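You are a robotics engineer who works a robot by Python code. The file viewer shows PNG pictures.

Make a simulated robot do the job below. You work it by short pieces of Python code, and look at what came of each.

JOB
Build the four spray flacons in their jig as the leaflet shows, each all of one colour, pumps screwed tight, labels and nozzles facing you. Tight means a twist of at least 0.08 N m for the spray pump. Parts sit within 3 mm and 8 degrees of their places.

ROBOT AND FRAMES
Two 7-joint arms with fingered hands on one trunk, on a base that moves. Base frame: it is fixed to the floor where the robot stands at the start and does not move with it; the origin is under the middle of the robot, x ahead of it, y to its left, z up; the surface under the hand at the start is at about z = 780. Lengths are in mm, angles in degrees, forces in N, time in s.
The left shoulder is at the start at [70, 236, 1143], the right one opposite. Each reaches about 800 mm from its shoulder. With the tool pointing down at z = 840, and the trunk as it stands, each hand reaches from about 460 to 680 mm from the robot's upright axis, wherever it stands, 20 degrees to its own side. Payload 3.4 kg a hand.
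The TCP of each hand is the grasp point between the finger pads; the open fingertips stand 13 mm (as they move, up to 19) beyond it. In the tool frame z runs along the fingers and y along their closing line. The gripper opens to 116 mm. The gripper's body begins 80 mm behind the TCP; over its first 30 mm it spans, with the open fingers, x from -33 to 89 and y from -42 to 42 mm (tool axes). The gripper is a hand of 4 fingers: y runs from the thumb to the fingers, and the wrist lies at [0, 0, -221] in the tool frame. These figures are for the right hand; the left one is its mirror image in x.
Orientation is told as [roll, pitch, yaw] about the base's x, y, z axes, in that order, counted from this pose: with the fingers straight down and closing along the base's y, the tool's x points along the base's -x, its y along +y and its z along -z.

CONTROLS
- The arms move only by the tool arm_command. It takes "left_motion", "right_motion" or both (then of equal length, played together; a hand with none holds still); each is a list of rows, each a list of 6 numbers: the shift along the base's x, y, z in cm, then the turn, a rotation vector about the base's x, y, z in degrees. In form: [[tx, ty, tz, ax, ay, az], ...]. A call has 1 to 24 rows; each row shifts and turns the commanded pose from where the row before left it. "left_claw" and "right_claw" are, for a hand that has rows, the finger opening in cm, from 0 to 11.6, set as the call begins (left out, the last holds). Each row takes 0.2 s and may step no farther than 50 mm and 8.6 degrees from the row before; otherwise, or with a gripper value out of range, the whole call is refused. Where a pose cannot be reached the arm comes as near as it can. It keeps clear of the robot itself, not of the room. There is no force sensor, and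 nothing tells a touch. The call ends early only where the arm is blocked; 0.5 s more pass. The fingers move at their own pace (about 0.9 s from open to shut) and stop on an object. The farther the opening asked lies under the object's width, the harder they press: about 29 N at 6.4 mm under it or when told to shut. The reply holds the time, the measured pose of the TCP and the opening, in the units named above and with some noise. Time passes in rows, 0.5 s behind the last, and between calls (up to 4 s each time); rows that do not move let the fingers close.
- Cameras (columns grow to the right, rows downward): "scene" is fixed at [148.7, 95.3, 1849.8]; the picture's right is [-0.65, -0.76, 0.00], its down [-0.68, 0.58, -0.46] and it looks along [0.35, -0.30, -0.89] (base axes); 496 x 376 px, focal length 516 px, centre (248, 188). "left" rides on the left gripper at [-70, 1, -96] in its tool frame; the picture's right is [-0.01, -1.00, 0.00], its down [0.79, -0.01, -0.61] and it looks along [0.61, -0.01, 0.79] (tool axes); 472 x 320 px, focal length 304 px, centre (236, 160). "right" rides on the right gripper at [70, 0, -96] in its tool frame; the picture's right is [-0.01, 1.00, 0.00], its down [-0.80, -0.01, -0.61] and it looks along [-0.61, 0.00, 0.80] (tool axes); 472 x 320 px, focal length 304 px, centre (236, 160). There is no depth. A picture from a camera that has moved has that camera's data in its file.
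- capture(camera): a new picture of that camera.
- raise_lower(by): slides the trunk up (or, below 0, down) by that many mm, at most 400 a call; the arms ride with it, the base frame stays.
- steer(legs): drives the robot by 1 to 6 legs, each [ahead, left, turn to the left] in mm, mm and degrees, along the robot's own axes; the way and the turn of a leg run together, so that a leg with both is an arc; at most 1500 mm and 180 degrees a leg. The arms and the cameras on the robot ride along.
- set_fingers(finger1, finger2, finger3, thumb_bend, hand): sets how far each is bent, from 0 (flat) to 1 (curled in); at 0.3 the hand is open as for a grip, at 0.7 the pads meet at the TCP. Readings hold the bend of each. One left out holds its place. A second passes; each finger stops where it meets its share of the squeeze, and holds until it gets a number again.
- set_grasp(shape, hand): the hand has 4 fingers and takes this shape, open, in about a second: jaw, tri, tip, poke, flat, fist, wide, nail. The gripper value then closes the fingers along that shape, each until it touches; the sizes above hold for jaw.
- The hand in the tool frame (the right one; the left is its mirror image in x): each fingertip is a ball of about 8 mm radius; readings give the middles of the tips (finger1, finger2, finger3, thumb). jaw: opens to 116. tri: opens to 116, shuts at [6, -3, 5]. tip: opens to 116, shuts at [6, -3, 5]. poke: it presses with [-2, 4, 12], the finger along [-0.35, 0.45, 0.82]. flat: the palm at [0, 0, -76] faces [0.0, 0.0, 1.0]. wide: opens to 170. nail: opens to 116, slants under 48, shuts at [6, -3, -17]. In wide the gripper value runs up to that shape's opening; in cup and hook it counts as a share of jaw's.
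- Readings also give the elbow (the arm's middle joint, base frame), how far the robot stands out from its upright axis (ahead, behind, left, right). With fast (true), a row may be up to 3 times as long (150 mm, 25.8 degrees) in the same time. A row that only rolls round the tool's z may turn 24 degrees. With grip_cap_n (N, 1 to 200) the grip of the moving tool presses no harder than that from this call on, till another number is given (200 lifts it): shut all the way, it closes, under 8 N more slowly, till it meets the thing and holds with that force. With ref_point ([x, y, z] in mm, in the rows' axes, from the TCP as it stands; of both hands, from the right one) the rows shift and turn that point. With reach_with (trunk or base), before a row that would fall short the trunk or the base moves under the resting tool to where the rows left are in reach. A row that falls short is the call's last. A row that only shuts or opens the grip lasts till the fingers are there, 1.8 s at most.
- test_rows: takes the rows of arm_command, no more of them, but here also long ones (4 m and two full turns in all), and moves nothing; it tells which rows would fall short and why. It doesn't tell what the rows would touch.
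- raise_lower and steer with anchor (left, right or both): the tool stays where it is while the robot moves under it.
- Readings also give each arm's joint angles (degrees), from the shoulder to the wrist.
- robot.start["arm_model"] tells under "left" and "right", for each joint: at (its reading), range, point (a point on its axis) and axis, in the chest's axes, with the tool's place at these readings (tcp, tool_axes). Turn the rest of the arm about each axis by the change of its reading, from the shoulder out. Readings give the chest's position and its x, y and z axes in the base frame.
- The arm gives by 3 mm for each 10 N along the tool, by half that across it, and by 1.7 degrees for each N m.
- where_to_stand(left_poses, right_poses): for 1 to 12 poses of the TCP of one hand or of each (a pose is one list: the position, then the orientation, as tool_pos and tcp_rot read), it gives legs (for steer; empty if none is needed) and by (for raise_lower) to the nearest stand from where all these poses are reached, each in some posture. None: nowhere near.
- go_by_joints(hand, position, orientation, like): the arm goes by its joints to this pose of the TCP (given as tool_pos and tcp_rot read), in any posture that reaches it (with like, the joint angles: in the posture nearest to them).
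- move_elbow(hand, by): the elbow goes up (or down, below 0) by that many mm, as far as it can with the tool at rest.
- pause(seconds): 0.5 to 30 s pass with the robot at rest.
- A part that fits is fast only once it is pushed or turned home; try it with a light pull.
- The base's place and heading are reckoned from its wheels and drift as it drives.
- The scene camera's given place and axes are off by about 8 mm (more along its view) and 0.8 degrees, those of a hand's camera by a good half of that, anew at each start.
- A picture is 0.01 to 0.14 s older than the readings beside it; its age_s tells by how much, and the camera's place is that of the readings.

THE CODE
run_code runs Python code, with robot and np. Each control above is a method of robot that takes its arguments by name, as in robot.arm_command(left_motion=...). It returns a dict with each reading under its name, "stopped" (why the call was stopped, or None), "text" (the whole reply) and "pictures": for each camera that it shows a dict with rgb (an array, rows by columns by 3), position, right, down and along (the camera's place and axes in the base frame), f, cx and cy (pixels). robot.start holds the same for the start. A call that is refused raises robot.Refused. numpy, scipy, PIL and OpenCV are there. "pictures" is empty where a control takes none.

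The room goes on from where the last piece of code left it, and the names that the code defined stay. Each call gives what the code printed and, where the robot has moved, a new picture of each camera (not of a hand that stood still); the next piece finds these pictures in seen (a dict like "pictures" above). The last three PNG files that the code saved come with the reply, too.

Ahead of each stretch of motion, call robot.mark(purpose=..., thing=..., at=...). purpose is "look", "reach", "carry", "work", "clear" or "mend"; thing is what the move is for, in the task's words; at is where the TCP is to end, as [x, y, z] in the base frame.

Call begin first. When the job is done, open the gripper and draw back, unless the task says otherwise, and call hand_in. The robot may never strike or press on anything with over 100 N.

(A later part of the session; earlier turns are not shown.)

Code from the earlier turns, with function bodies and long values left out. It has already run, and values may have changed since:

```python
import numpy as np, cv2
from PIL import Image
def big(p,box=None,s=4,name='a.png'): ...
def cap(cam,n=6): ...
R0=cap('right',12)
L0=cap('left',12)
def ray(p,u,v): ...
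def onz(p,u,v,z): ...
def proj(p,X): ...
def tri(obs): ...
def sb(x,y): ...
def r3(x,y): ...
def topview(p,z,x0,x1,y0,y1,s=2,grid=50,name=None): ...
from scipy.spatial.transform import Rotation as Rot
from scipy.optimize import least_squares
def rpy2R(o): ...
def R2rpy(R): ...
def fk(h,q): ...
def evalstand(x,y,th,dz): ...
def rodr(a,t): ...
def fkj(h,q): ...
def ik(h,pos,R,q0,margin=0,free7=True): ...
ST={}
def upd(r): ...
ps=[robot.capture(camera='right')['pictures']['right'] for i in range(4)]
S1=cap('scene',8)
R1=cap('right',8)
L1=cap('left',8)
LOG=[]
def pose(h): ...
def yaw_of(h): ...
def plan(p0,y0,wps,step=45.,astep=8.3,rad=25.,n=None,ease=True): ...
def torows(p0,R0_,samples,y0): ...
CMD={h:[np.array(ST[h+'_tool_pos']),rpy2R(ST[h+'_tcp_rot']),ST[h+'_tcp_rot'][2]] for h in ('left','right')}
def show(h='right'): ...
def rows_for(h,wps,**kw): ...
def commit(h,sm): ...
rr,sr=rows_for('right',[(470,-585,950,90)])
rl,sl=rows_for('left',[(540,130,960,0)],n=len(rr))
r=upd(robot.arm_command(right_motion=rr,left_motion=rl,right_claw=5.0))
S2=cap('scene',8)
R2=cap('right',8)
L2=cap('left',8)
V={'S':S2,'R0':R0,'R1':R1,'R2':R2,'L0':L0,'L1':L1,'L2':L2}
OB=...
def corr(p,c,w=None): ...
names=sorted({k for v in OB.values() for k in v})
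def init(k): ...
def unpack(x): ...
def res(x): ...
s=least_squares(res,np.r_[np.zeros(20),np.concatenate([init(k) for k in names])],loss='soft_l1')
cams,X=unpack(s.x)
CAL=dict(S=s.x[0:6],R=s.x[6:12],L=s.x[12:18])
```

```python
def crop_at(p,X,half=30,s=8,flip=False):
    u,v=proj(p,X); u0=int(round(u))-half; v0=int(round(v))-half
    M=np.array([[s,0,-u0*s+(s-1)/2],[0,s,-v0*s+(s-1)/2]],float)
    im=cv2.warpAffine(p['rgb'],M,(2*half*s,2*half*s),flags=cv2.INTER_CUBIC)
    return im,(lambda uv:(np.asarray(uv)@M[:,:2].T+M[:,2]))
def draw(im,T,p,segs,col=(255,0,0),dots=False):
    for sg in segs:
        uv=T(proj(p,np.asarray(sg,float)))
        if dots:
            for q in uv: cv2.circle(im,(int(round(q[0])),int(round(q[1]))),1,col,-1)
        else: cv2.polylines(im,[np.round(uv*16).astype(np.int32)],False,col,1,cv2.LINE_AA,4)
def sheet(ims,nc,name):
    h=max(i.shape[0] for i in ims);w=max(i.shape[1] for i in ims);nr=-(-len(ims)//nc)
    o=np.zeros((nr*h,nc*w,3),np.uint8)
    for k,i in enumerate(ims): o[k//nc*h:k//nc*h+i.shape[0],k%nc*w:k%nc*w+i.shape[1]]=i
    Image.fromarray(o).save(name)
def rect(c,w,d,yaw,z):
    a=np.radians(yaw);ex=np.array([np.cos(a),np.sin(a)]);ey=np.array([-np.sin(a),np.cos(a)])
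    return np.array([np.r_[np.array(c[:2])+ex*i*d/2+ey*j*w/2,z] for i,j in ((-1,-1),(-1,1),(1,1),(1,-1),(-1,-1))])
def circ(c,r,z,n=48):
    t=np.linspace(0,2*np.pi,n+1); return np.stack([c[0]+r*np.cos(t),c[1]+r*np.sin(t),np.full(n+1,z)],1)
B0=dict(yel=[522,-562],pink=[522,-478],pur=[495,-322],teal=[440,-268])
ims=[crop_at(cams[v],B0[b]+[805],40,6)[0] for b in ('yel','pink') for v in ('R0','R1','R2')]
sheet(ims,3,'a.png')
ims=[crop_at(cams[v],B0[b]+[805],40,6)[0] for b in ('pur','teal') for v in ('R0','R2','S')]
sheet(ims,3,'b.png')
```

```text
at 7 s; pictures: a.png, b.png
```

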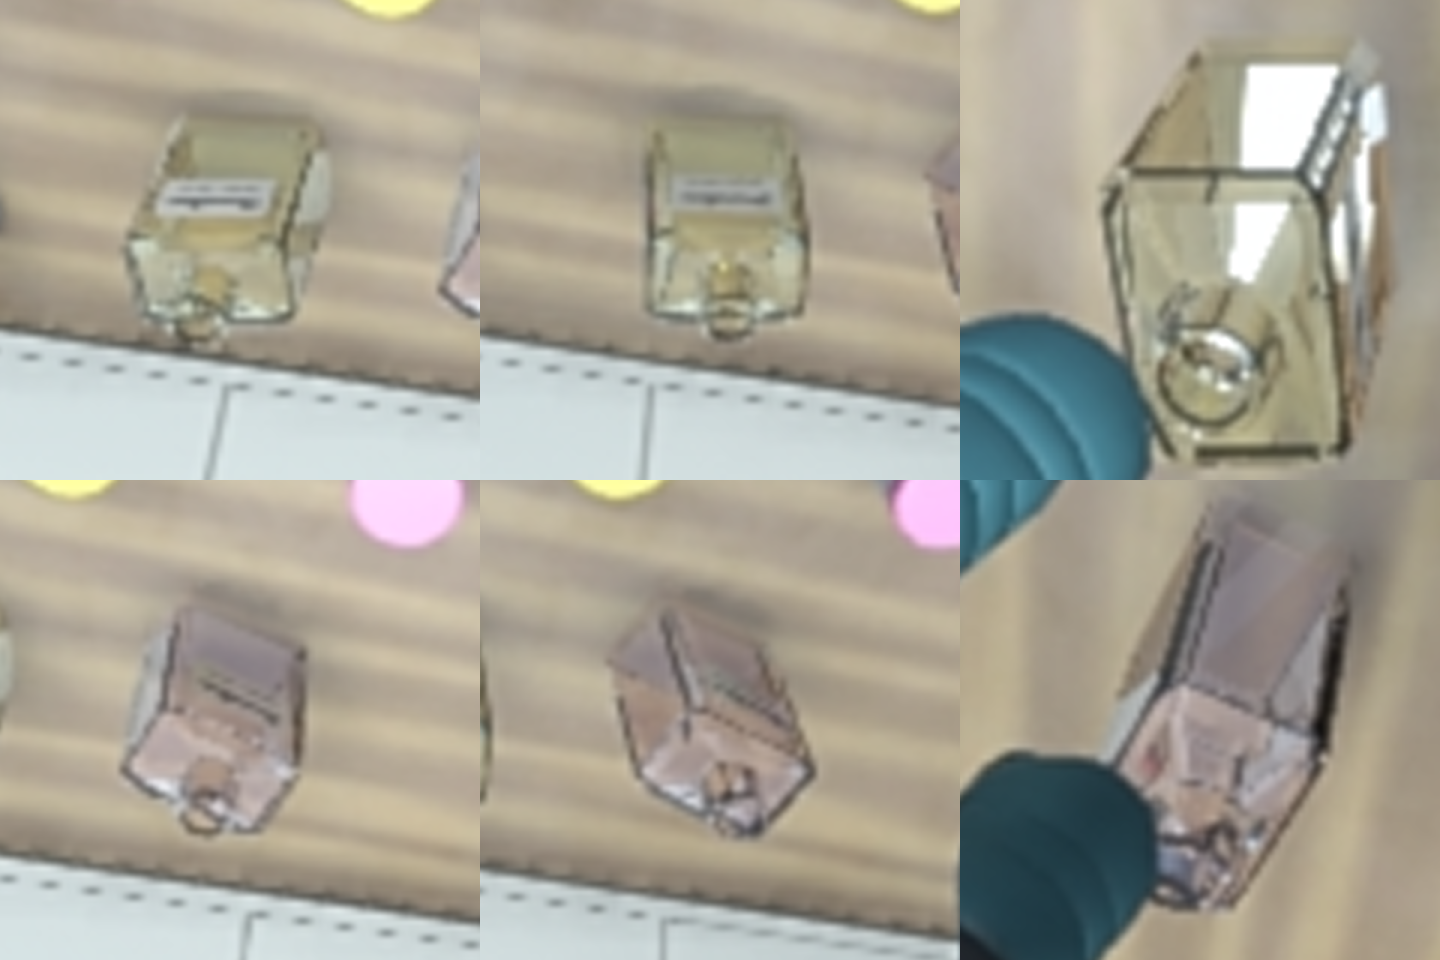

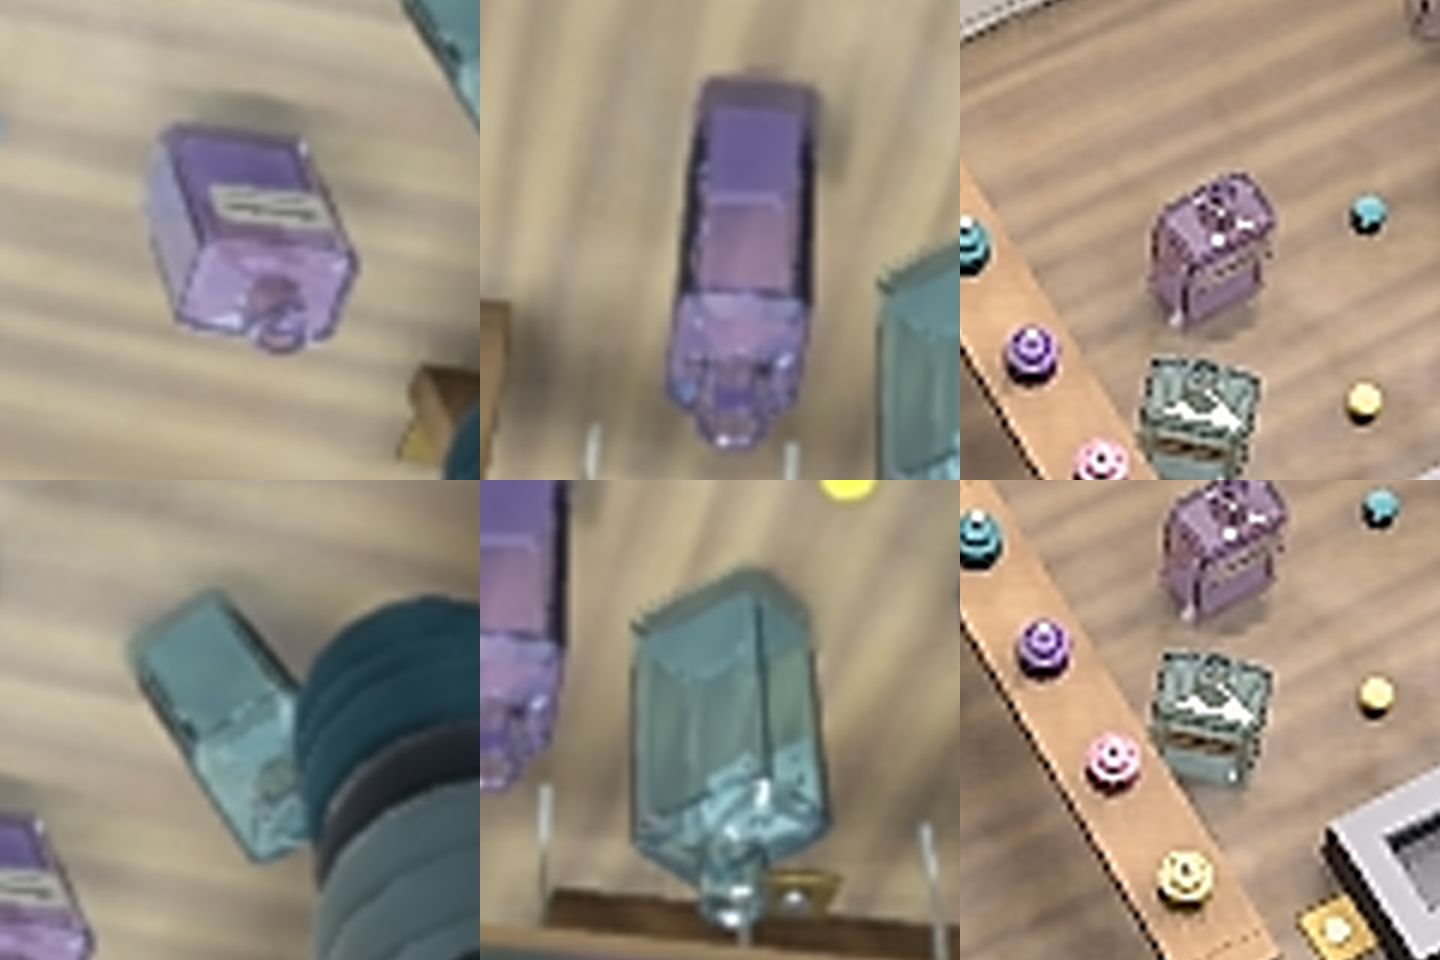

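```python
def uncrop(p,Xc,half,s,xy):
    u,v=proj(p,Xc); u0=int(round(u))-half; v0=int(round(v))-half
    return np.array([(xy[0]-(s-1)/2)/s+u0,(xy[1]-(s-1)/2)/s+v0])
BP={'yel':{'R0':dict(FRt=(126,238),FLt=(287,243),BLt=(296,320),BRt=(138,316),FRb=(180,115),FLb=(318,118),n=(200,322)),
'R1':dict(FRt=(165,238),FLt=(328,240),BLt=(326,320),BRt=(165,316),FRb=(170,118),FLb=(310,120),n=(250,321)),
'R2':dict(BRt=(140,172),FRt=(362,172),FLt=(392,457),BLt=(190,462),BRb=(230,45),FRb=(418,40),n=(250,377))},
'pink':{'R0':dict(FRt=(170,225),FLt=(305,282),BLt=(258,358),BRt=(120,292),FRb=(182,120),FLb=(308,168),n=(205,337)),
'R1':dict(FRt=(208,225),FLt=(338,290),BLt=(282,360),BRt=(154,292),FRb=(185,120),BRb=(125,180)),
'R2':dict(BRt=(205,200),FRt=(375,268),FLt=(265,435),BRb=(250,20),FRb=(395,75),n=(232,382))},
'pur':{'R0':dict(FRt=(205,240),FLt=(362,258),BLt=(325,342),BRt=(175,325),FRb=(165,122),FLb=(303,138),n=(280,333)),
'R2':dict(BRt=(198,293),FRt=(332,297),BLt=(185,400),FLt=(315,402),BRb=(220,78),FRb=(340,85),n=(250,430))},
'teal':{'R2':dict(BRb=(275,85),BLb=(152,140),FRb=(330,115),BLt=(152,375),FRt=(352,350),BRt=(288,310),n=(253,430)),
'R0':dict(FRb=(215,108),BRb=(128,162),BLt=(260,385),BRt=(195,265))}}
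BO={b:{v:{k:uncrop(cams[v],B0[b]+[805],40,6,xy) for k,xy in BP[b][v].items()} for v in BP[b]} for b in BP}
def bpt(b3,dims,k):
    w,d,z0,z1,z2=dims
    if k=='n': return np.r_[b3[:2],z2]
    a=np.radians(b3[2]);ex=np.array([np.cos(a),np.sin(a)]);ey=np.array([-np.sin(a),np.cos(a)])
    return np.r_[b3[:2]+ex*(d/2 if k[0]=='B' else -d/2)+ey*(w/2 if k[1]=='L' else -w/2),z1 if k[2]=='t' else z0]
bn=list(BP)
def resb(x):
    return np.concatenate([proj(cams[v],bpt(x[5+3*i:8+3*i],x[:5],k))-uv for i,b in enumerate(bn) for v in BO[b] for k,uv in BO[b][v].items()])
s=least_squares(resb,np.r_[40,28,775,830,845,522,-562,0,522,-478,-25,495,-322,-10,440,-268,-55],loss='soft_l1',f_scale=.5)
print(s.x[:5],s.x[5:].reshape(4,3),np.sqrt(np.mean(s.fun**2)))
BD=s.x[:5].copy(); BOT={b:s.x[5+3*i:8+3*i].copy() for i,b in enumerate(bn)}
def bottle_wire(b3,dims=None,dz=0):
    w,d,z0,z1,z2=BD if dims is None else dims
    a=rect(b3,w,d,b3[2],z0+dz);b=rect(b3,w,d,b3[2],z1+dz)
    return [a,b]+[[a[i],b[i]] for i in range(4)]+[circ(b3,6.5,z2+dz)]
ims=[]
for b in ('yel','pink','pur','teal'):
    for v in ('R0','R2','S'):
        im,T=crop_at(cams[v],B0[b]+[805],40,5);draw(im,T,cams[v],bottle_wire(BOT[b]));ims.append(im)
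sheet(ims,4,'a.png')
show()
```

```text
[ 38.1  25.6 777.4 832.6 849.4] [[ 513.  -562.2   -1.2]
 [ 517.9 -483.1  -29.7]
 [ 490.6 -322.4   -8.3]
 [ 439.8 -267.6  -53.7]] 0.8282017650793912
right t 6.9 pos [468.1, -585.8, 953.5] rot [0.1, 0.0, 89.9] cmd [ 470. -585.  950.] 90.0 w 49.9 
  tips [[18.6, 33.6, 4.9], [-19.0, 33.9, 4.3], [-18.4, -33.8, 5.0], [19.6, -32.7, 4.9]] bend [0.53, 0.53, 0.53, 0.53] 
  q [-32.8, 119.3, 20.0, 92.5, -65.4, 73.8, 12.5] elb [172.1, -623.3, 1250.2] chest z 1143.3
at 7 s; pictures: a.png
```

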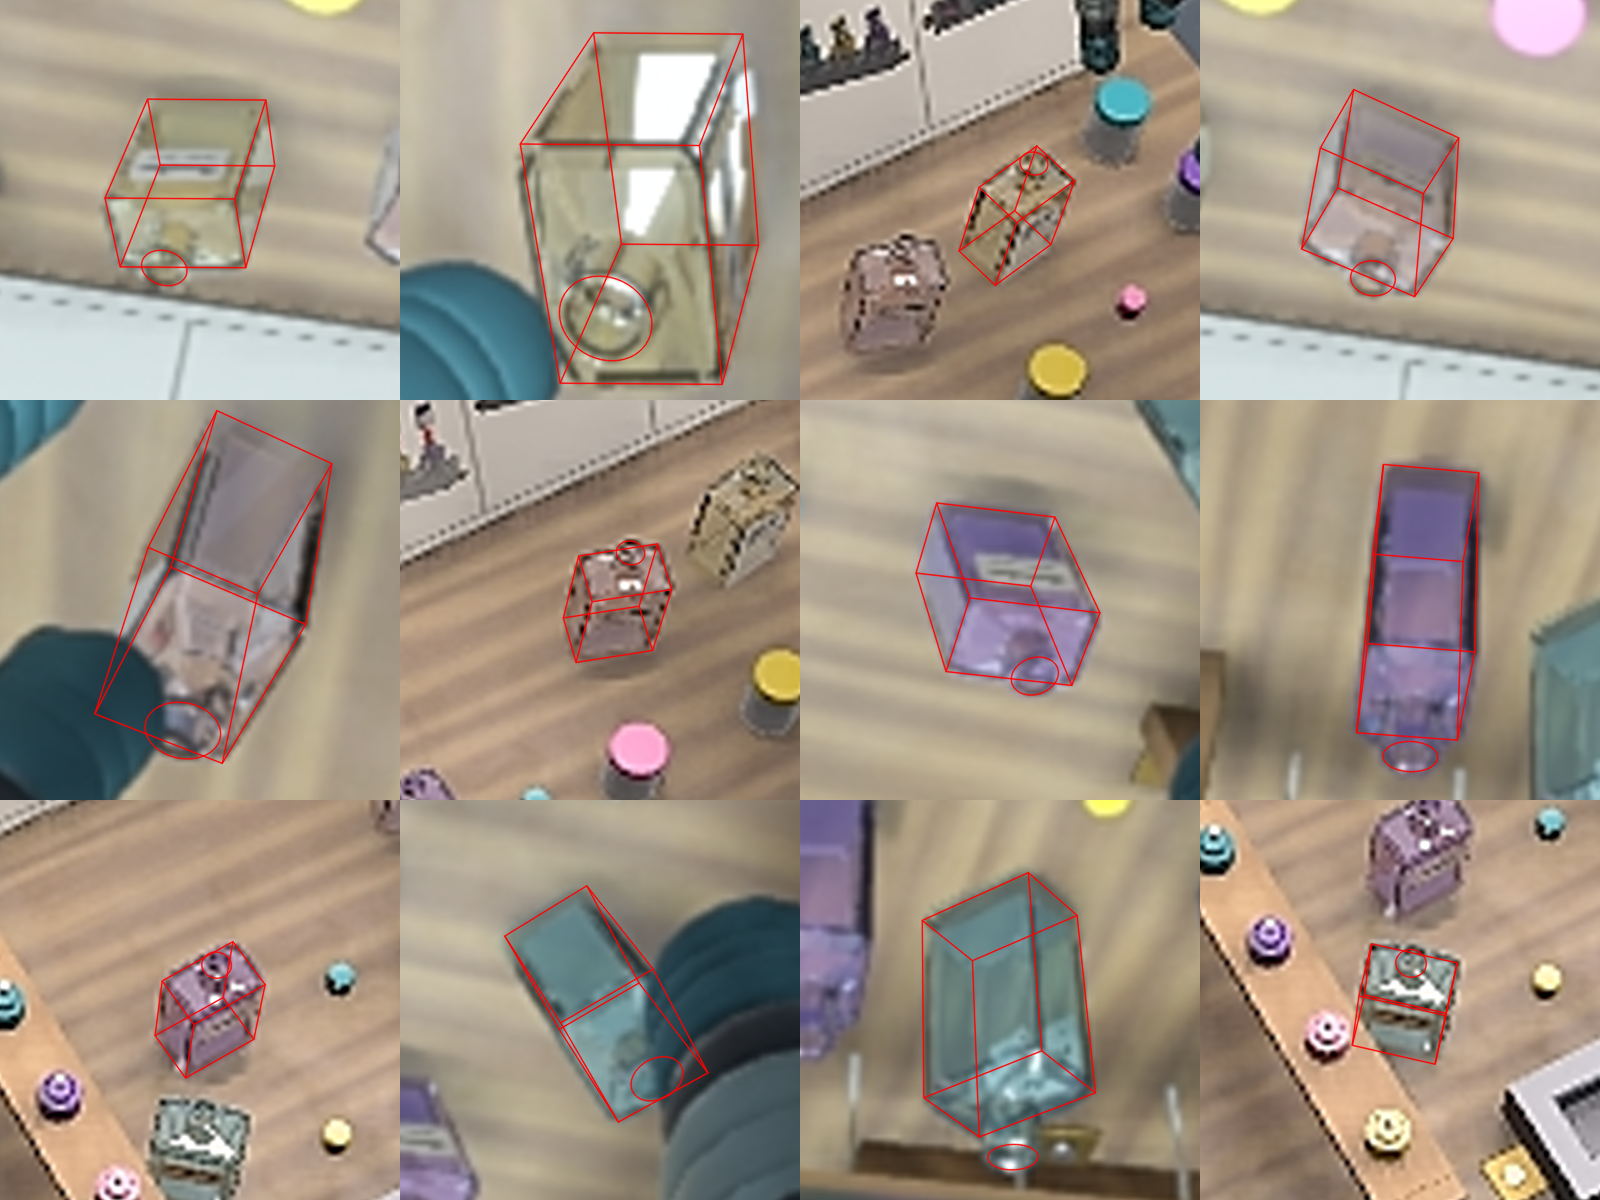

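```python
from scipy.ndimage import map_coordinates, gaussian_filter
def edge_search(p,P3,T3,rng=3.,chan=None,pol=0,N3=None,sig=.6):
    """P3 points, T3 tangents (3D). returns found uv, normal, strength. N3: 3D outward direction to orient the normal"""
    uv=proj(p,P3); t=proj(p,P3+T3*.05)-uv; t/=np.linalg.norm(t,axis=1)[:,None]; n=np.stack([t[:,1],-t[:,0]],1)
    if N3 is not None:
        o=proj(p,P3+N3*.05)-uv; n*=np.sign((o*n).sum(1))[:,None]
    ss=np.arange(-rng-1,rng+1.01,.125)
    g=uv[:,None]+ss[None,:,None]*n[:,None]
    key='sm%g'%sig
    if key not in p: p[key]=gaussian_filter(p.get('rgbf',p['rgb'].astype(np.float32)),(sig,sig,0))
    I=np.stack([map_coordinates(p[key][...,c],[g[...,1],g[...,0]],order=3,mode='nearest',prefilter=True) for c in range(3)],-1)
    dI=(I[:,8:]-I[:,:-8]); s2=ss[4:-4]
    if chan is None: G=np.linalg.norm(dI,axis=2)
    else:
        G=dI@np.asarray(chan,float); G=np.abs(G) if pol==0 else G*pol
    k=np.argmax(G*np.exp(-.5*(s2/(1.5*rng))**2),1); st=G[np.arange(len(k)),k]
    H,Wd=p['rgb'].shape[:2]
    ok=(k>0)&(k<len(s2)-1)&(uv[:,0]>2)&(uv[:,0]<Wd-3)&(uv[:,1]>2)&(uv[:,1]<H-3)
    return uv+s2[k][:,None]*n,n,st*ok
def rect_s(c,w,d,yaw,z,n=10):
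    r=rect(c,w,d,yaw,z);P=[];T=[];N=[]
    for i in range(4):
        t=(r[i+1]-r[i]);t/=np.linalg.norm(t); o=(r[i]+r[i+1])/2-np.r_[c[:2],z];o/=np.linalg.norm(o)
        for f in np.linspace(.12,.88,n): P.append(r[i]+f*(r[i+1]-r[i]));T.append(t);N.append(o)
    return np.array(P),np.array(T),np.array(N)
def pocket(J,i):
    a=np.radians(J[2]); return J[:2]+np.array([-np.sin(a),np.cos(a)])*J[4]*(1.5-i)
def jig_s(J):
    o=[rect_s(J,J[5],J[6],J[2],J[3],30)]
    for i in range(4):
        P,T,N=rect_s(pocket(J,i),J[7],J[8],J[2],J[3]); o.append((P,T,-N))
    return [np.concatenate(k) for k in zip(*o)]
def edgefit(model,x0,views,free=None,rngs=(3,2,1.5),thr=15,**kw):
    x=np.array(x0,float); free=list(range(len(x))) if free is None else free
    for rng in rngs:
        M=[]
        for p in views:
            P,T,N=model(x); uv,n,st=edge_search(p,P,T,rng,N3=N,**kw); M.append((uv,n,st>thr))
        def f(y):
            z=x.copy();z[free]=y;P=model(z)[0]
            return np.concatenate([((proj(p,P)-uv)*n).sum(1)[ok] for p,(uv,n,ok) in zip(views,M)])
        s=least_squares(f,x[free],loss='cauchy',f_scale=.35); x[free]=s.x
    return x,np.median(np.abs(s.fun)),len(s.fun)
J=np.array([324.3,-411,-11.4,804.4,70,287,59,42,32])
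J,e,n=edgefit(jig_s,J,[cams[v] for v in ('R0','R1','R2','S')],chan=[0,0,1],pol=-1); print(J,e,n,[pocket(J,i) for i in range(4)])
def jig_wire(J): return [rect(J,J[5],J[6],J[2],J[3])]+[rect(pocket(J,i),J[7],J[8],J[2],J[3]) for i in range(4)]
ims=[]
for v,i in (('R0',0),('R0',1),('R1',2),('R2',3),('S',1),('L1',0)):
    im,T=crop_at(cams[v],np.r_[pocket(J,i),804],40,6);draw(im,T,cams[v],jig_wire(J));ims.append(im)
sheet(ims,3,'a.png')
```

```text
[ 323.9 -411.1  -11.4  803.8   71.5  286.4   60.7   42.    30.2] 0.15678871975661227 687 [array([ 345., -306.]), array([ 331. , -376.1]), array([ 316.9, -446.2]), array([ 302.8, -516.2])]
at 7 s; pictures: a.png
```

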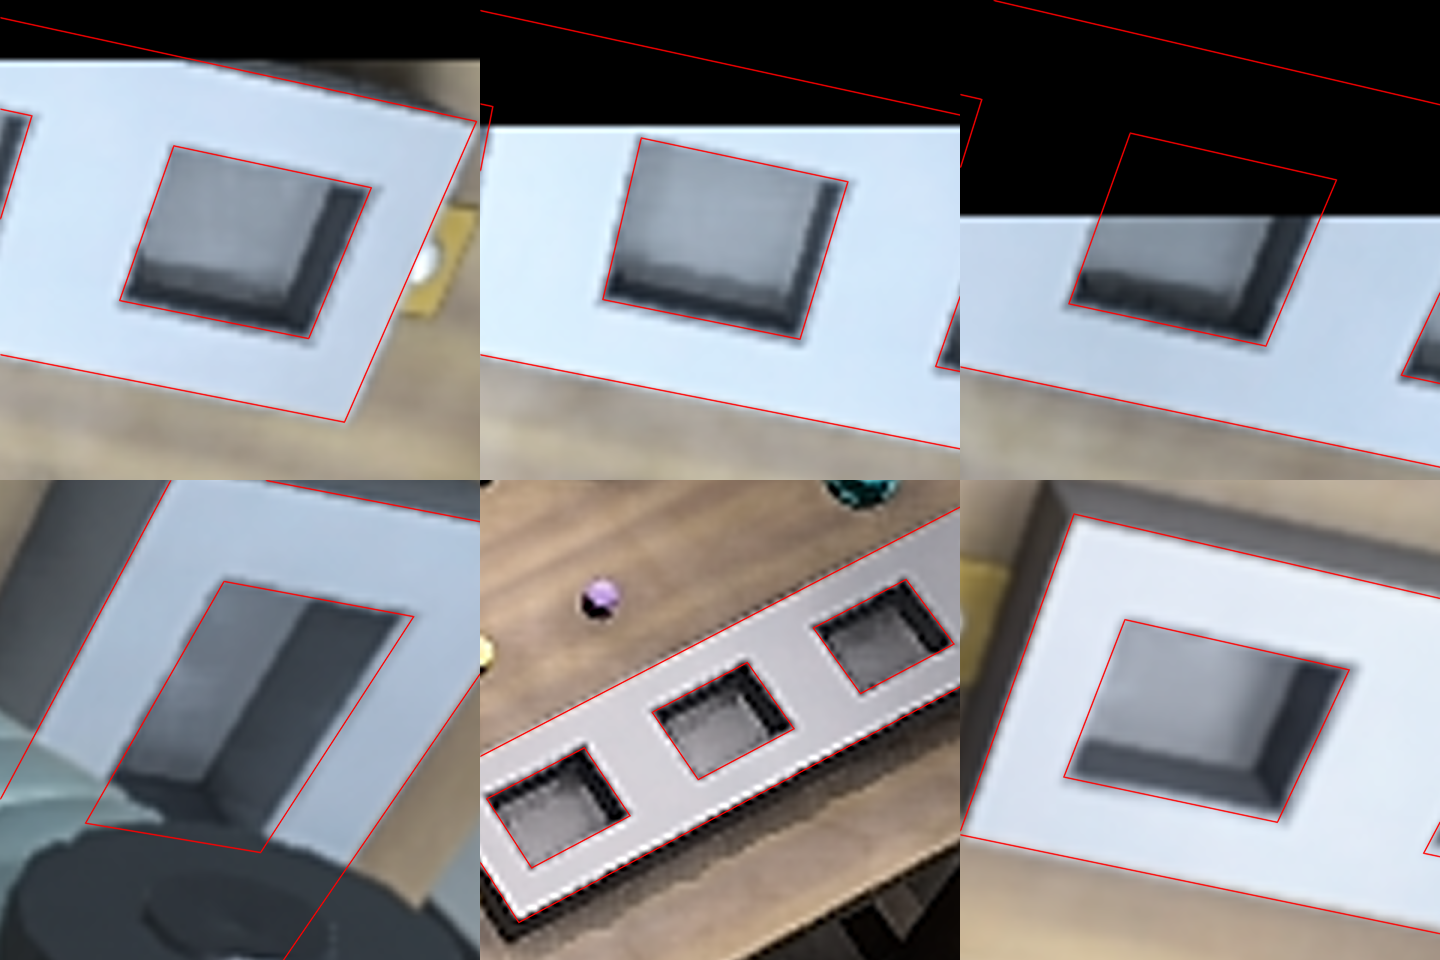

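```python
r=robot.capture(camera='right'); print(r['text'], r['taken'])
p=r['pictures']['right']; print(p['position'],R2['position'])
for pp,st in ((R0,robot.start),(R2,ST)):
    Rt=rpy2R(st['right_tcp_rot']); print(np.array2string(Rt.T@(pp['position']-st['right_tool_pos']),precision=2), np.array2string(Rt.T@np.stack([pp['right'],pp['down'],pp['along']],1),precision=4))
def go(h,wps,claw=None,capn=None,quiet=False,hold=0,**kw):
    rows,sm=rows_for(h,wps,**kw); rows+= [[0.]*6]*hold
    for i in range(0,len(rows),24):
        a={h+'_motion':rows[i:i+24]}
        if claw is not None and i==0: a[h+'_claw']=claw/10
        if capn is not None and i==0: a['grip_cap_n']=capn
        r=upd(robot.arm_command(**a))
        if r['stopped']: print(r['text']); break
    commit(h,sm); LOG.append((h,CMD[h][0].copy(),CMD[h][2],dict(ST)))
    if not quiet: show(h)
    return r
robot.mark(purpose='reach',thing='yellow flacon bottle',at=[513,-562,827])
go('right',[(513,-562.2,880,88.8)],step=30)
R3=cap('right',6); print(R3['position']-rpy2R(ST['right_tcp_rot'])@[70,0,-96])
c=corr(R3,CAL['R'])
im,T=crop_at(c,np.r_[BOT['yel'][:2],825],75,6);draw(im,T,c,bottle_wire(BOT['yel']));sheet([im],1,'a.png')
```

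```text
taken 
[ 467.9 -653.6 1047.9] [ 467.9 -653.6 1047.9]
[ 70.97   2.   -95.58] [[-0.0104 -0.794  -0.6078]
 [ 1.     -0.0097 -0.0044]
 [-0.0023 -0.6078  0.7941]]
[ 67.8    0.25 -94.4 ] [[-0.0099 -0.7948 -0.6068]
 [ 0.9999 -0.0077 -0.0062]
 [ 0.0003 -0.6068  0.7948]]
right t 8.2 pos [509.5, -561.5, 882.6] rot [0.2, 0.1, 88.8] cmd [ 513.  -562.2  880. ] 88.8 w 50.0 
  tips [[18.6, 33.6, 4.9], [-19.0, 33.9, 4.3], [-18.4, -33.8, 5.0], [19.6, -32.7, 4.9]] bend [0.53, 0.53, 0.53, 0.53] 
  q [-52.6, 129.2, 25.7, 83.2, -60.1, 62.4, 13.0] elb [232.1, -593.8, 1231.3] chest z 1143.3
[ 508.3 -560.3  882.1]
at 8 s; pictures: scene, right, a.png
```

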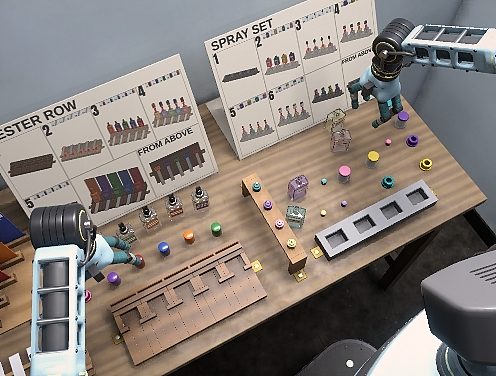

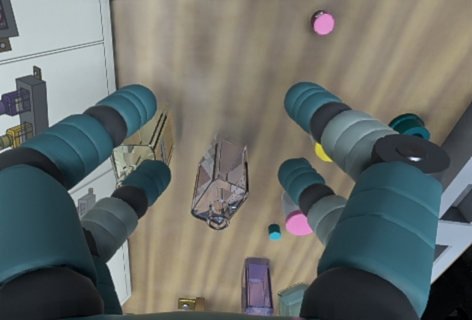

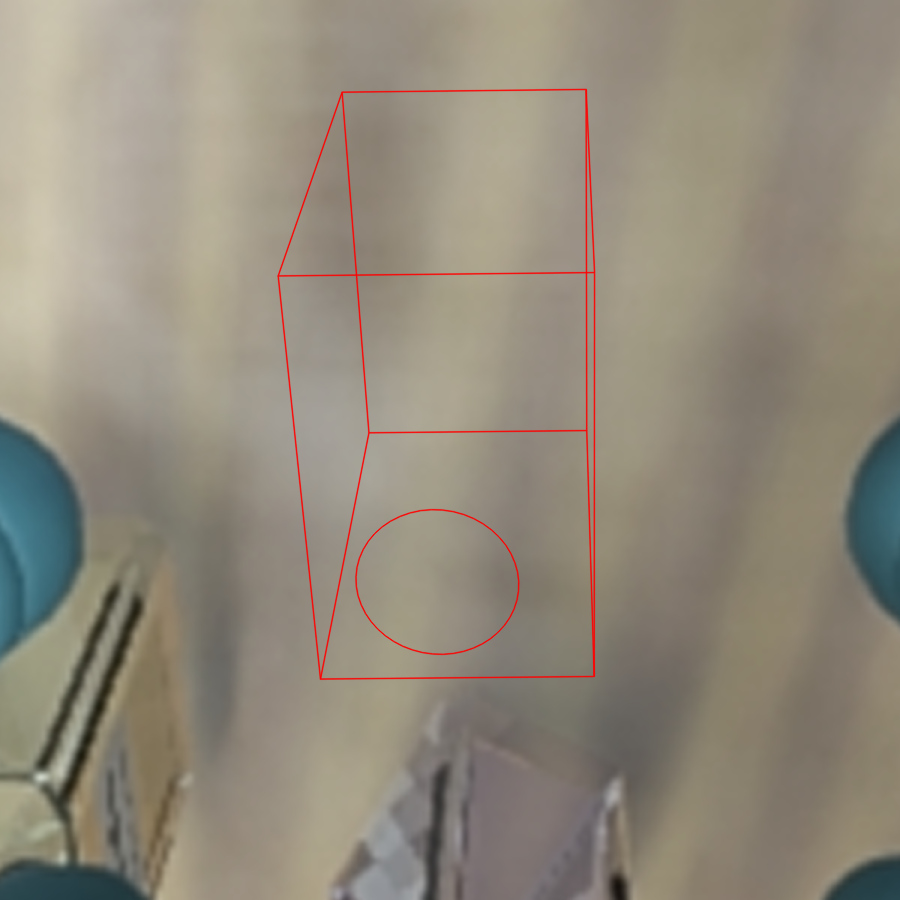

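```python
S3=cap('scene',8); R3b=cap('right',6); print(R3b['position']-R3['position'])
def scam(p): return corr(p,CAL['S'])
def rcam(p): return corr(p,CAL['R'])
a=crop_at(scam(S2),[480,-480,800],80,5)[0]; b=crop_at(scam(S3),[480,-480,800],80,5)[0]
sheet([a,b],2,'a.png')
big(R3b,None,3,'b.png')
d=np.abs(S3['rgbf']-S2['rgbf']).max(2); big(np.clip(d*3,0,255).astype(np.uint8),None,2,'c.png')
```

```text
[0. 0. 0.]
at 8 s; pictures: a.png, b.png, c.png
```

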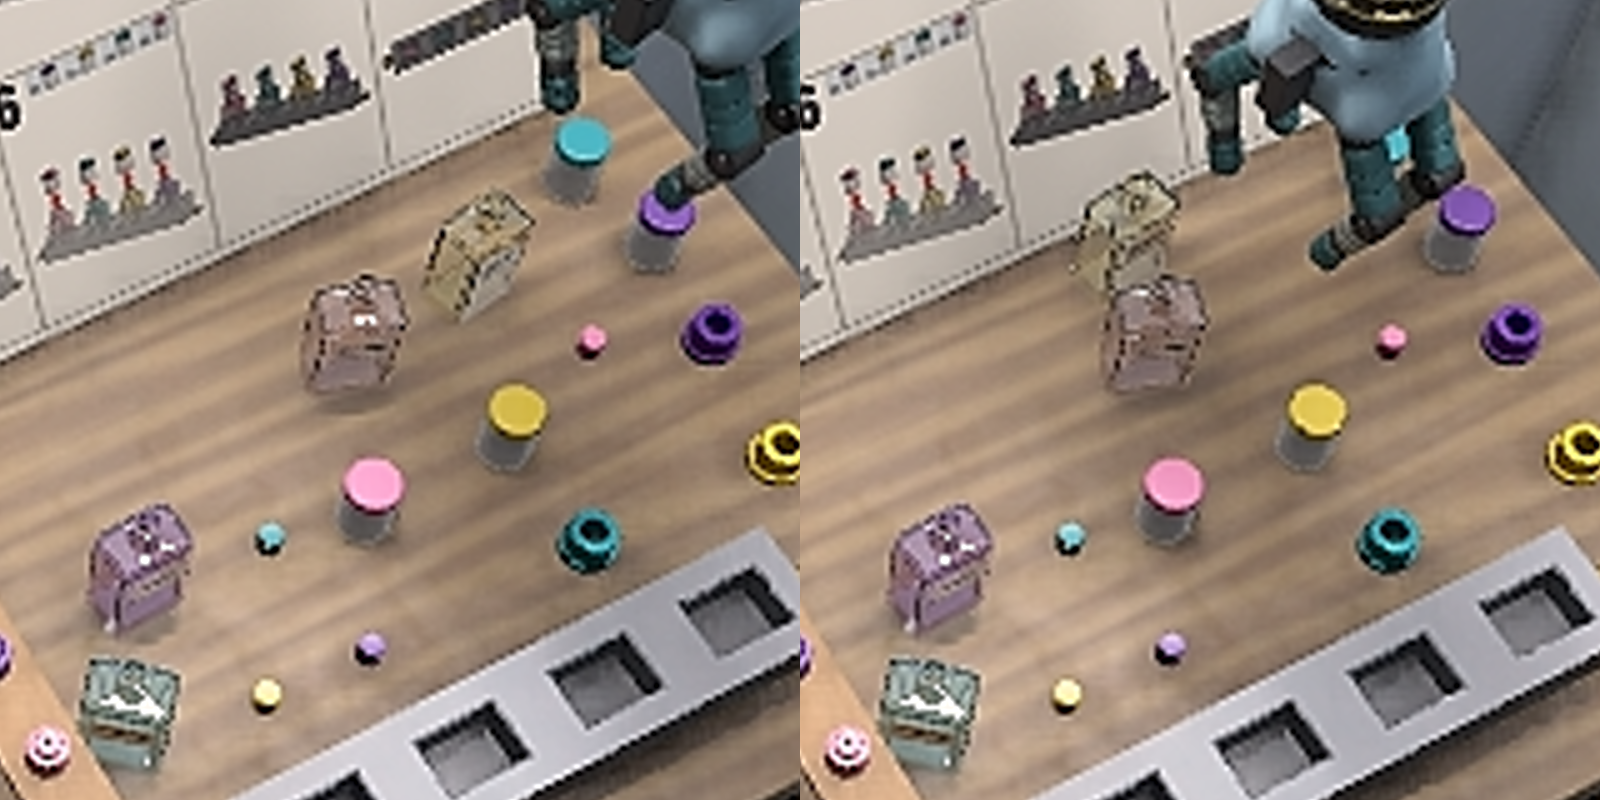

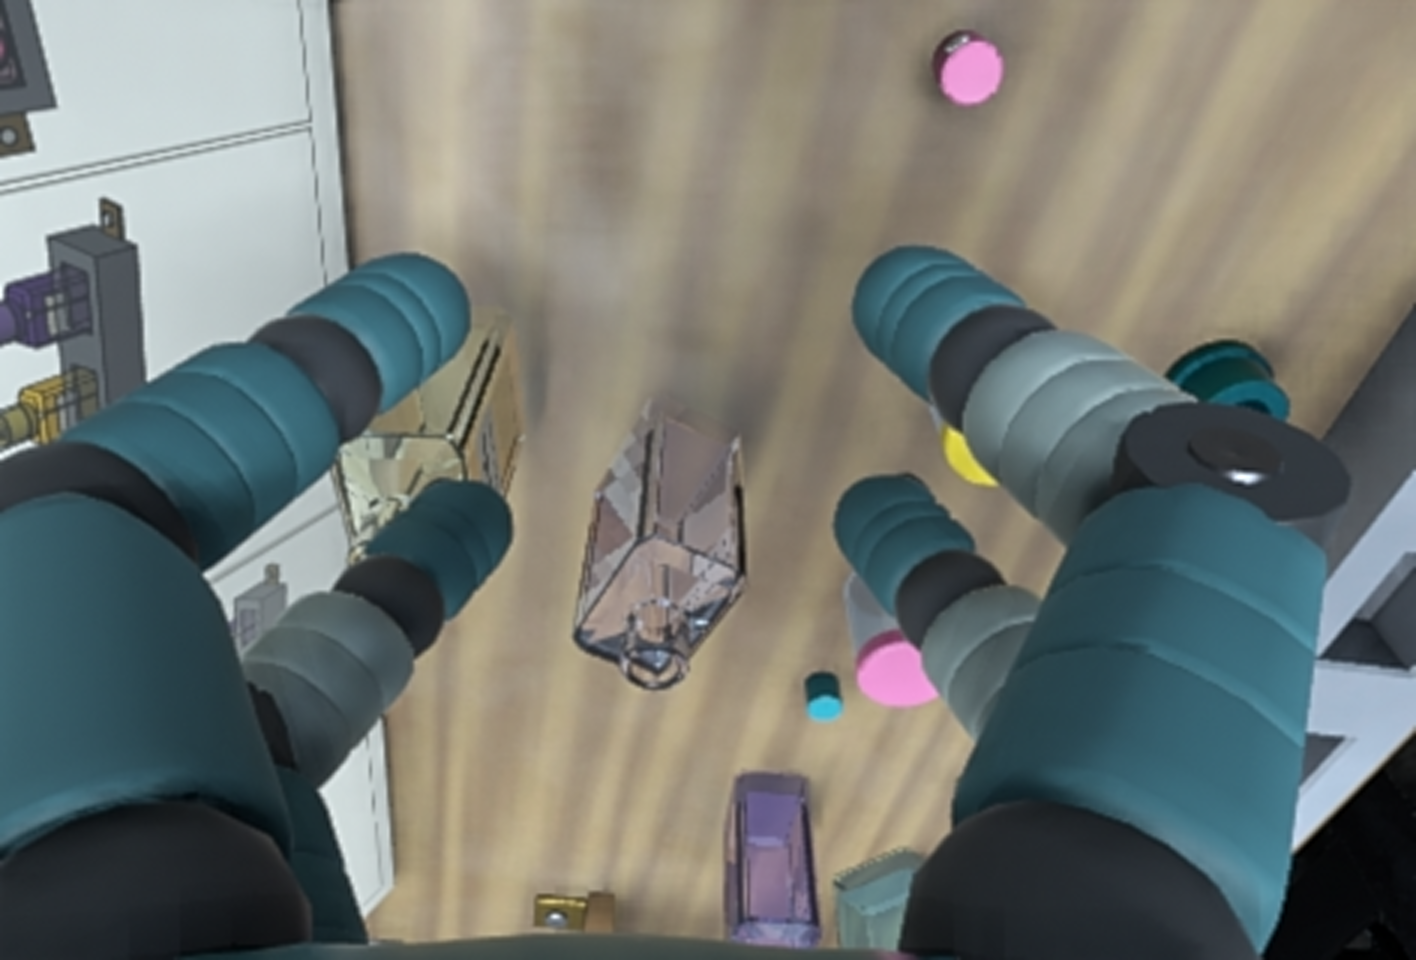

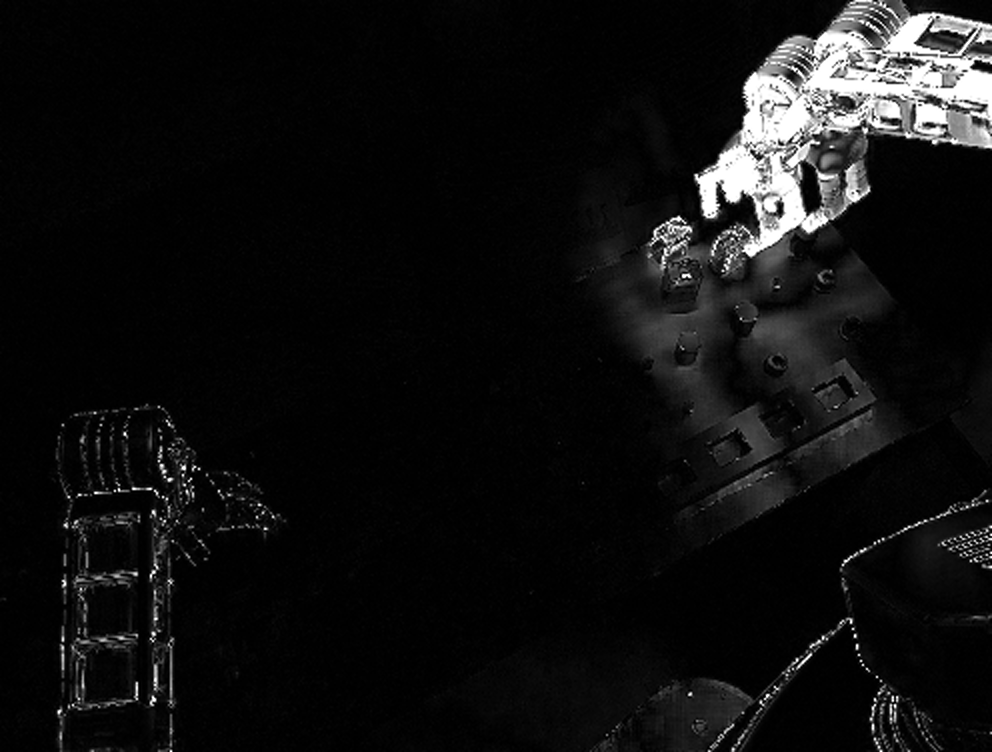

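```python
c3=rcam(R3b); cs=scam(S3)
pk={'c3':dict(FRt=r3(467,438),BRt=r3(335,432),FRb=r3(508,308),FLb=r3(527,425))}
Xc=np.array([480,-480,800.])
sp=dict(n=(335,195),FRt=(385,198),BRt=(360,170),BLt=(283,203),FLt=(305,240),BLb=(270,268))
def f(x):
    return np.concatenate([proj(c3,bpt(x,BD,k))-uv for k,uv in pk['c3'].items()]+[proj(cs,bpt(x,BD,k))-uncrop(cs,Xc,80,5,xy) for k,xy in sp.items()])
s=least_squares(f,[558,-520,-15],loss='soft_l1');print(s.x,s.fun); BOT['yel']=s.x
ims=[]
for c,h,sc in ((c3,75,5),(cs,37,10)):
    im,T=crop_at(c,[538,-500,810],h,sc);draw(im,T,c,bottle_wire(BOT['yel'])+bottle_wire(BOT['pink']));ims.append(im)
sheet(ims,2,'a.png')
# finger shape: back-project outline on the plane of the near pair
def cam_tool(c,st=None,h='right'):
    st=st or ST; return np.array(st[h+'_tool_pos']),rpy2R(st[h+'_tcp_rot'])
t,Rt=cam_tool(c3)
def onplane_tool(c,u,v,t,Rt,ax,val):
    o=Rt.T@(c['position']-t); d=Rt.T@ray(c,u,v); return o+d*(val-o[ax])/d[ax]
for n,uv in dict(tipL=(408,315),dipL=(320,375),midL=(220,440),pipL=(80,520),tipR=(915,308),dipR=(995,368),midR=(1080,425),pipR=(1230,500)).items(): print(n,onplane_tool(c3,*r3(*uv),t,Rt,0,19))
print(proj(c3,t+np.array(ST['right_fingertips'])@Rt.T)*3+1)
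```

```text
[ 565.8 -514.9   -4.9] [-0.3 -0.2 -0.7 -0.1  1.9  0.1 -0.8  4.1  1.5 -1.9  0.   1.4 -1.8 -0.2  1.2  0.7  3.6  0.7  1.   0.6]
tipL [ 19.  -31.    6.2]
dipL [ 19.  -37.1  -8.2]
midL [ 19.  -42.9 -20.8]
pipL [ 19.  -50.2 -33.3]
tipR [19.  32.1  6.9]
dipR [19.  38.4 -7.9]
midR [ 19.   44.2 -19.3]
pipR [ 19.   53.8 -31.6]
[[929.8 318.1]
 [897.9 550.1]
 [440.2 547.1]
 [390.2 315.6]]
at 8 s; pictures: a.png
```

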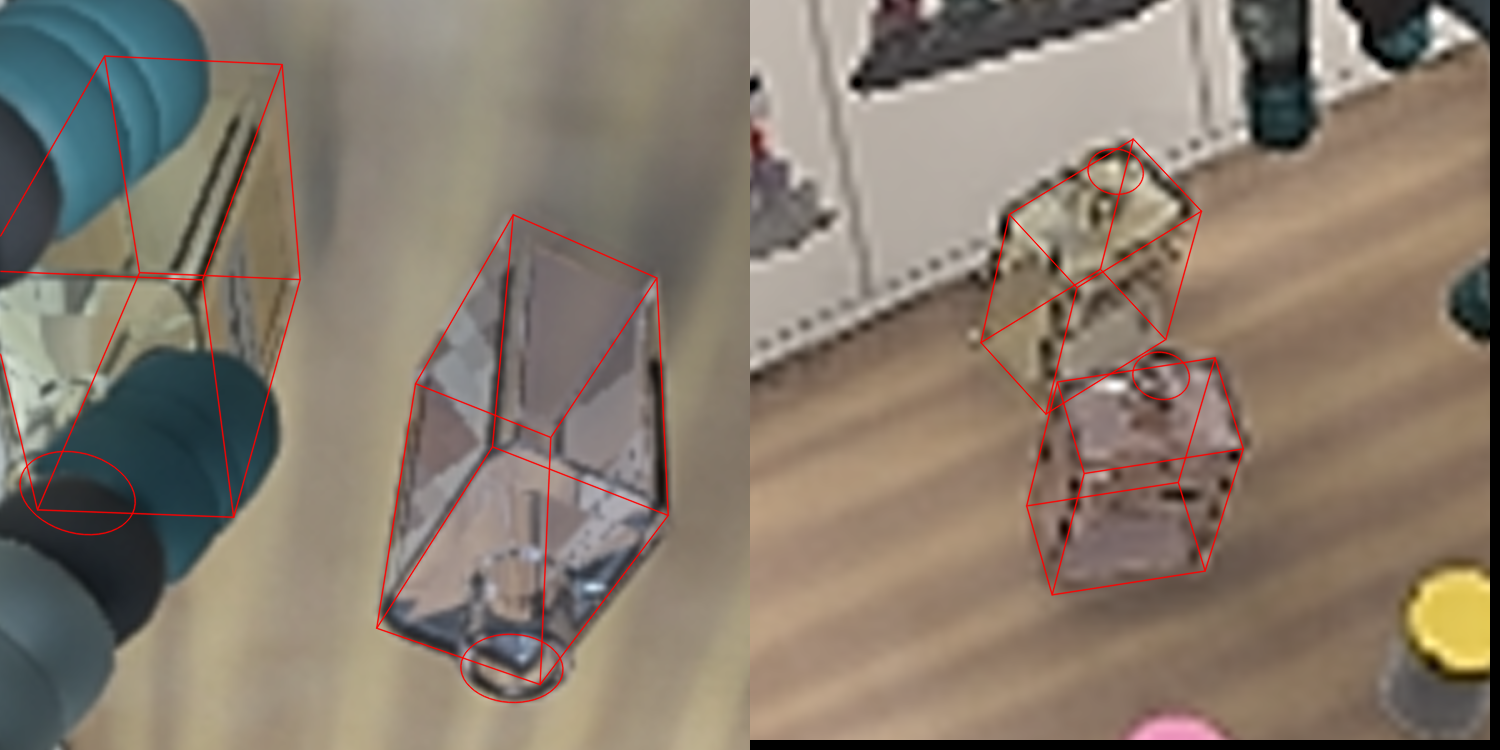

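```python
def camM(p):
    M=np.stack([p['right'],p['down'],p['along']],1);U,_,Vt=np.linalg.svd(M);return U@Vt
MN={'right':Rot.from_matrix([rpy2R(o).T@camM(p) for o,p in (([0,.1,0],R0),([.1,.2,.1],R1),([.1,0,89.9],R2),([.2,.1,88.8],R3))]).mean().as_matrix(),
    'left':Rot.from_matrix([rpy2R(o).T@camM(p) for o,p in (([.1,-.1,0],L0),([.1,0,.1],L1),([.1,0,.1],L2))]).mean().as_matrix()}
PN={'right':np.array([70.,0,-96]),'left':np.array([-70.,1,-96])}
def tool_from(p,h='right'):
    Rt=camM(p)@MN[h].T; return p['position']-Rt@PN[h],Rt
for p in (R0,R1,R2,R3): t,Rt=tool_from(p); print(t,np.array2string(R2rpy(Rt),precision=2))
for p in (L0,L1,L2): t,Rt=tool_from(p,'left'); print(t,np.array2string(R2rpy(Rt),precision=2))
def sphere_outline(c,X,r,n=40):
    d=X-c['position'];L=np.linalg.norm(d);d/=L;a=np.cross(d,[0.3,0.2,1]);a/=np.linalg.norm(a);b=np.cross(d,a)
    t=np.linspace(0,2*np.pi,n+1)[:,None]; return X-d*r*r/L+r*np.sqrt(1-r*r/L/L)*(np.cos(t)*a+np.sin(t)*b)
def tips_world(p,tips,h='right'):
    t,Rt=tool_from(p,h); return t+np.array(tips)@Rt.T
im,T=crop_at(c3,tool_from(R3b)[0],110,6)
draw(im,T,c3,[sphere_outline(c3,X_,8) for X_ in tips_world(R3b,[[19,33.3,4.8],[-19,33.3,4.8],[-19,-33.3,4.8],[19,-33.3,4.8]])]); sheet([im[200:1000]],1,'a.png')
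```

```text
[ 316.  -441.7 1100.8] [ 0.09  0.09 -0.03]
[ 317.5 -595.1 1100.5] [0.13 0.19 0.1 ]
[ 468.  -583.7  951.8] [ 0.04  0.06 89.9 ]
[ 508.4 -560.2  882.1] [ 0.13  0.06 88.84]
[ 407.4  -50.1 1021.6] [ 0.12 -0.05 -0.02]
[ 409.8 -202.6 1021.8] [ 0.03 -0.05  0.1 ]
[540.  131.  958.7] [ 0.15 -0.01  0.12]
at 8 s; pictures: a.png
```

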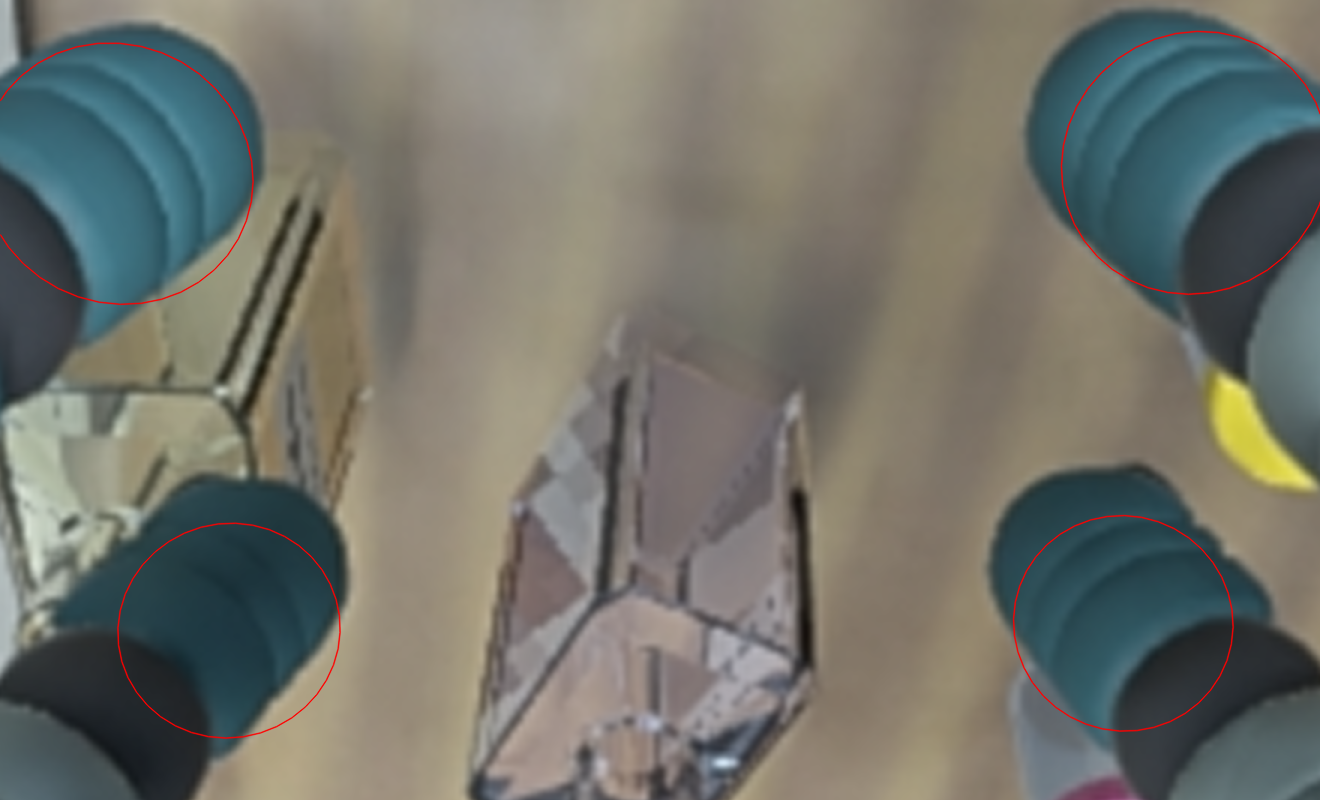

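```python
def look(h='right',n=4):
    p=cap(h,n); t,Rt=tool_from(p,h); c=corr(p,CAL[h[0].upper()]); c['t']=t;c['Rt']=Rt;c['raw']=p; c['tips']=np.array(ST[h+'_fingertips']); PICS.append(c); return c
PICS=[]
def true(h='right'):
    return tool_from(robot.capture(camera=h)['pictures'][h],h)
def rebase(h='right'):
    t,Rt=true(h); y=R2rpy(Rt)[2]; y+=360*round((CMD[h][2]-y)/360); CMD[h]=[t,Rt,y]
def rep(h='right'):
    t,Rt=true(h); o=R2rpy(Rt); o[2]=(o[2]-CMD[h][2]+180)%360-180
    print('  true',t,'err',np.array2string(t-CMD[h][0],precision=2),'ang',np.array2string(o,precision=2)); return t
rebase()
robot.mark(purpose='reach',thing='pink flacon bottle',at=[518,-483,830])
go('right',[(517.9,-483.1,872,60.3)],claw=36,step=30); rep()
r=upd(robot.pause(seconds=.5)); rep(); print(ST['right_tool_pos'])
c=look()
im,T=crop_at(c,np.r_[BOT['pink'][:2],820],80,6);draw(im,T,c,bottle_wire(BOT['yel'])+bottle_wire(BOT['pink']));sheet([im],1,'a.png')
```

```text
right t 9.9 pos [519.8, -483.9, 870.3] rot [-0.1, 0.3, 60.3] cmd [ 517.9 -483.1  872. ] 60.3 w 35.8 
  tips [[18.7, 25.6, 3.3], [-18.9, 26.2, 4.6], [-18.8, -25.3, 3.9], [19.0, -25.6, 5.2]] bend [0.58, 0.58, 0.58, 0.58] 
  q [-54.6, 139.7, 25.7, 87.4, -56.1, 56.4, 51.1] elb [263.8, -555.2, 1248.5] chest z 1142.9
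  true [ 517.5 -481.6  869.9] err [-0.37  1.5  -2.11] ang [-0.07  0.09 -0.03]
  true [ 517.8 -481.4  870.2] err [-0.09  1.71 -1.85] ang [-0.06  0.04  0.03]
[520.1, -483.7, 870.6]
at 10 s; pictures: scene, right, a.png
```

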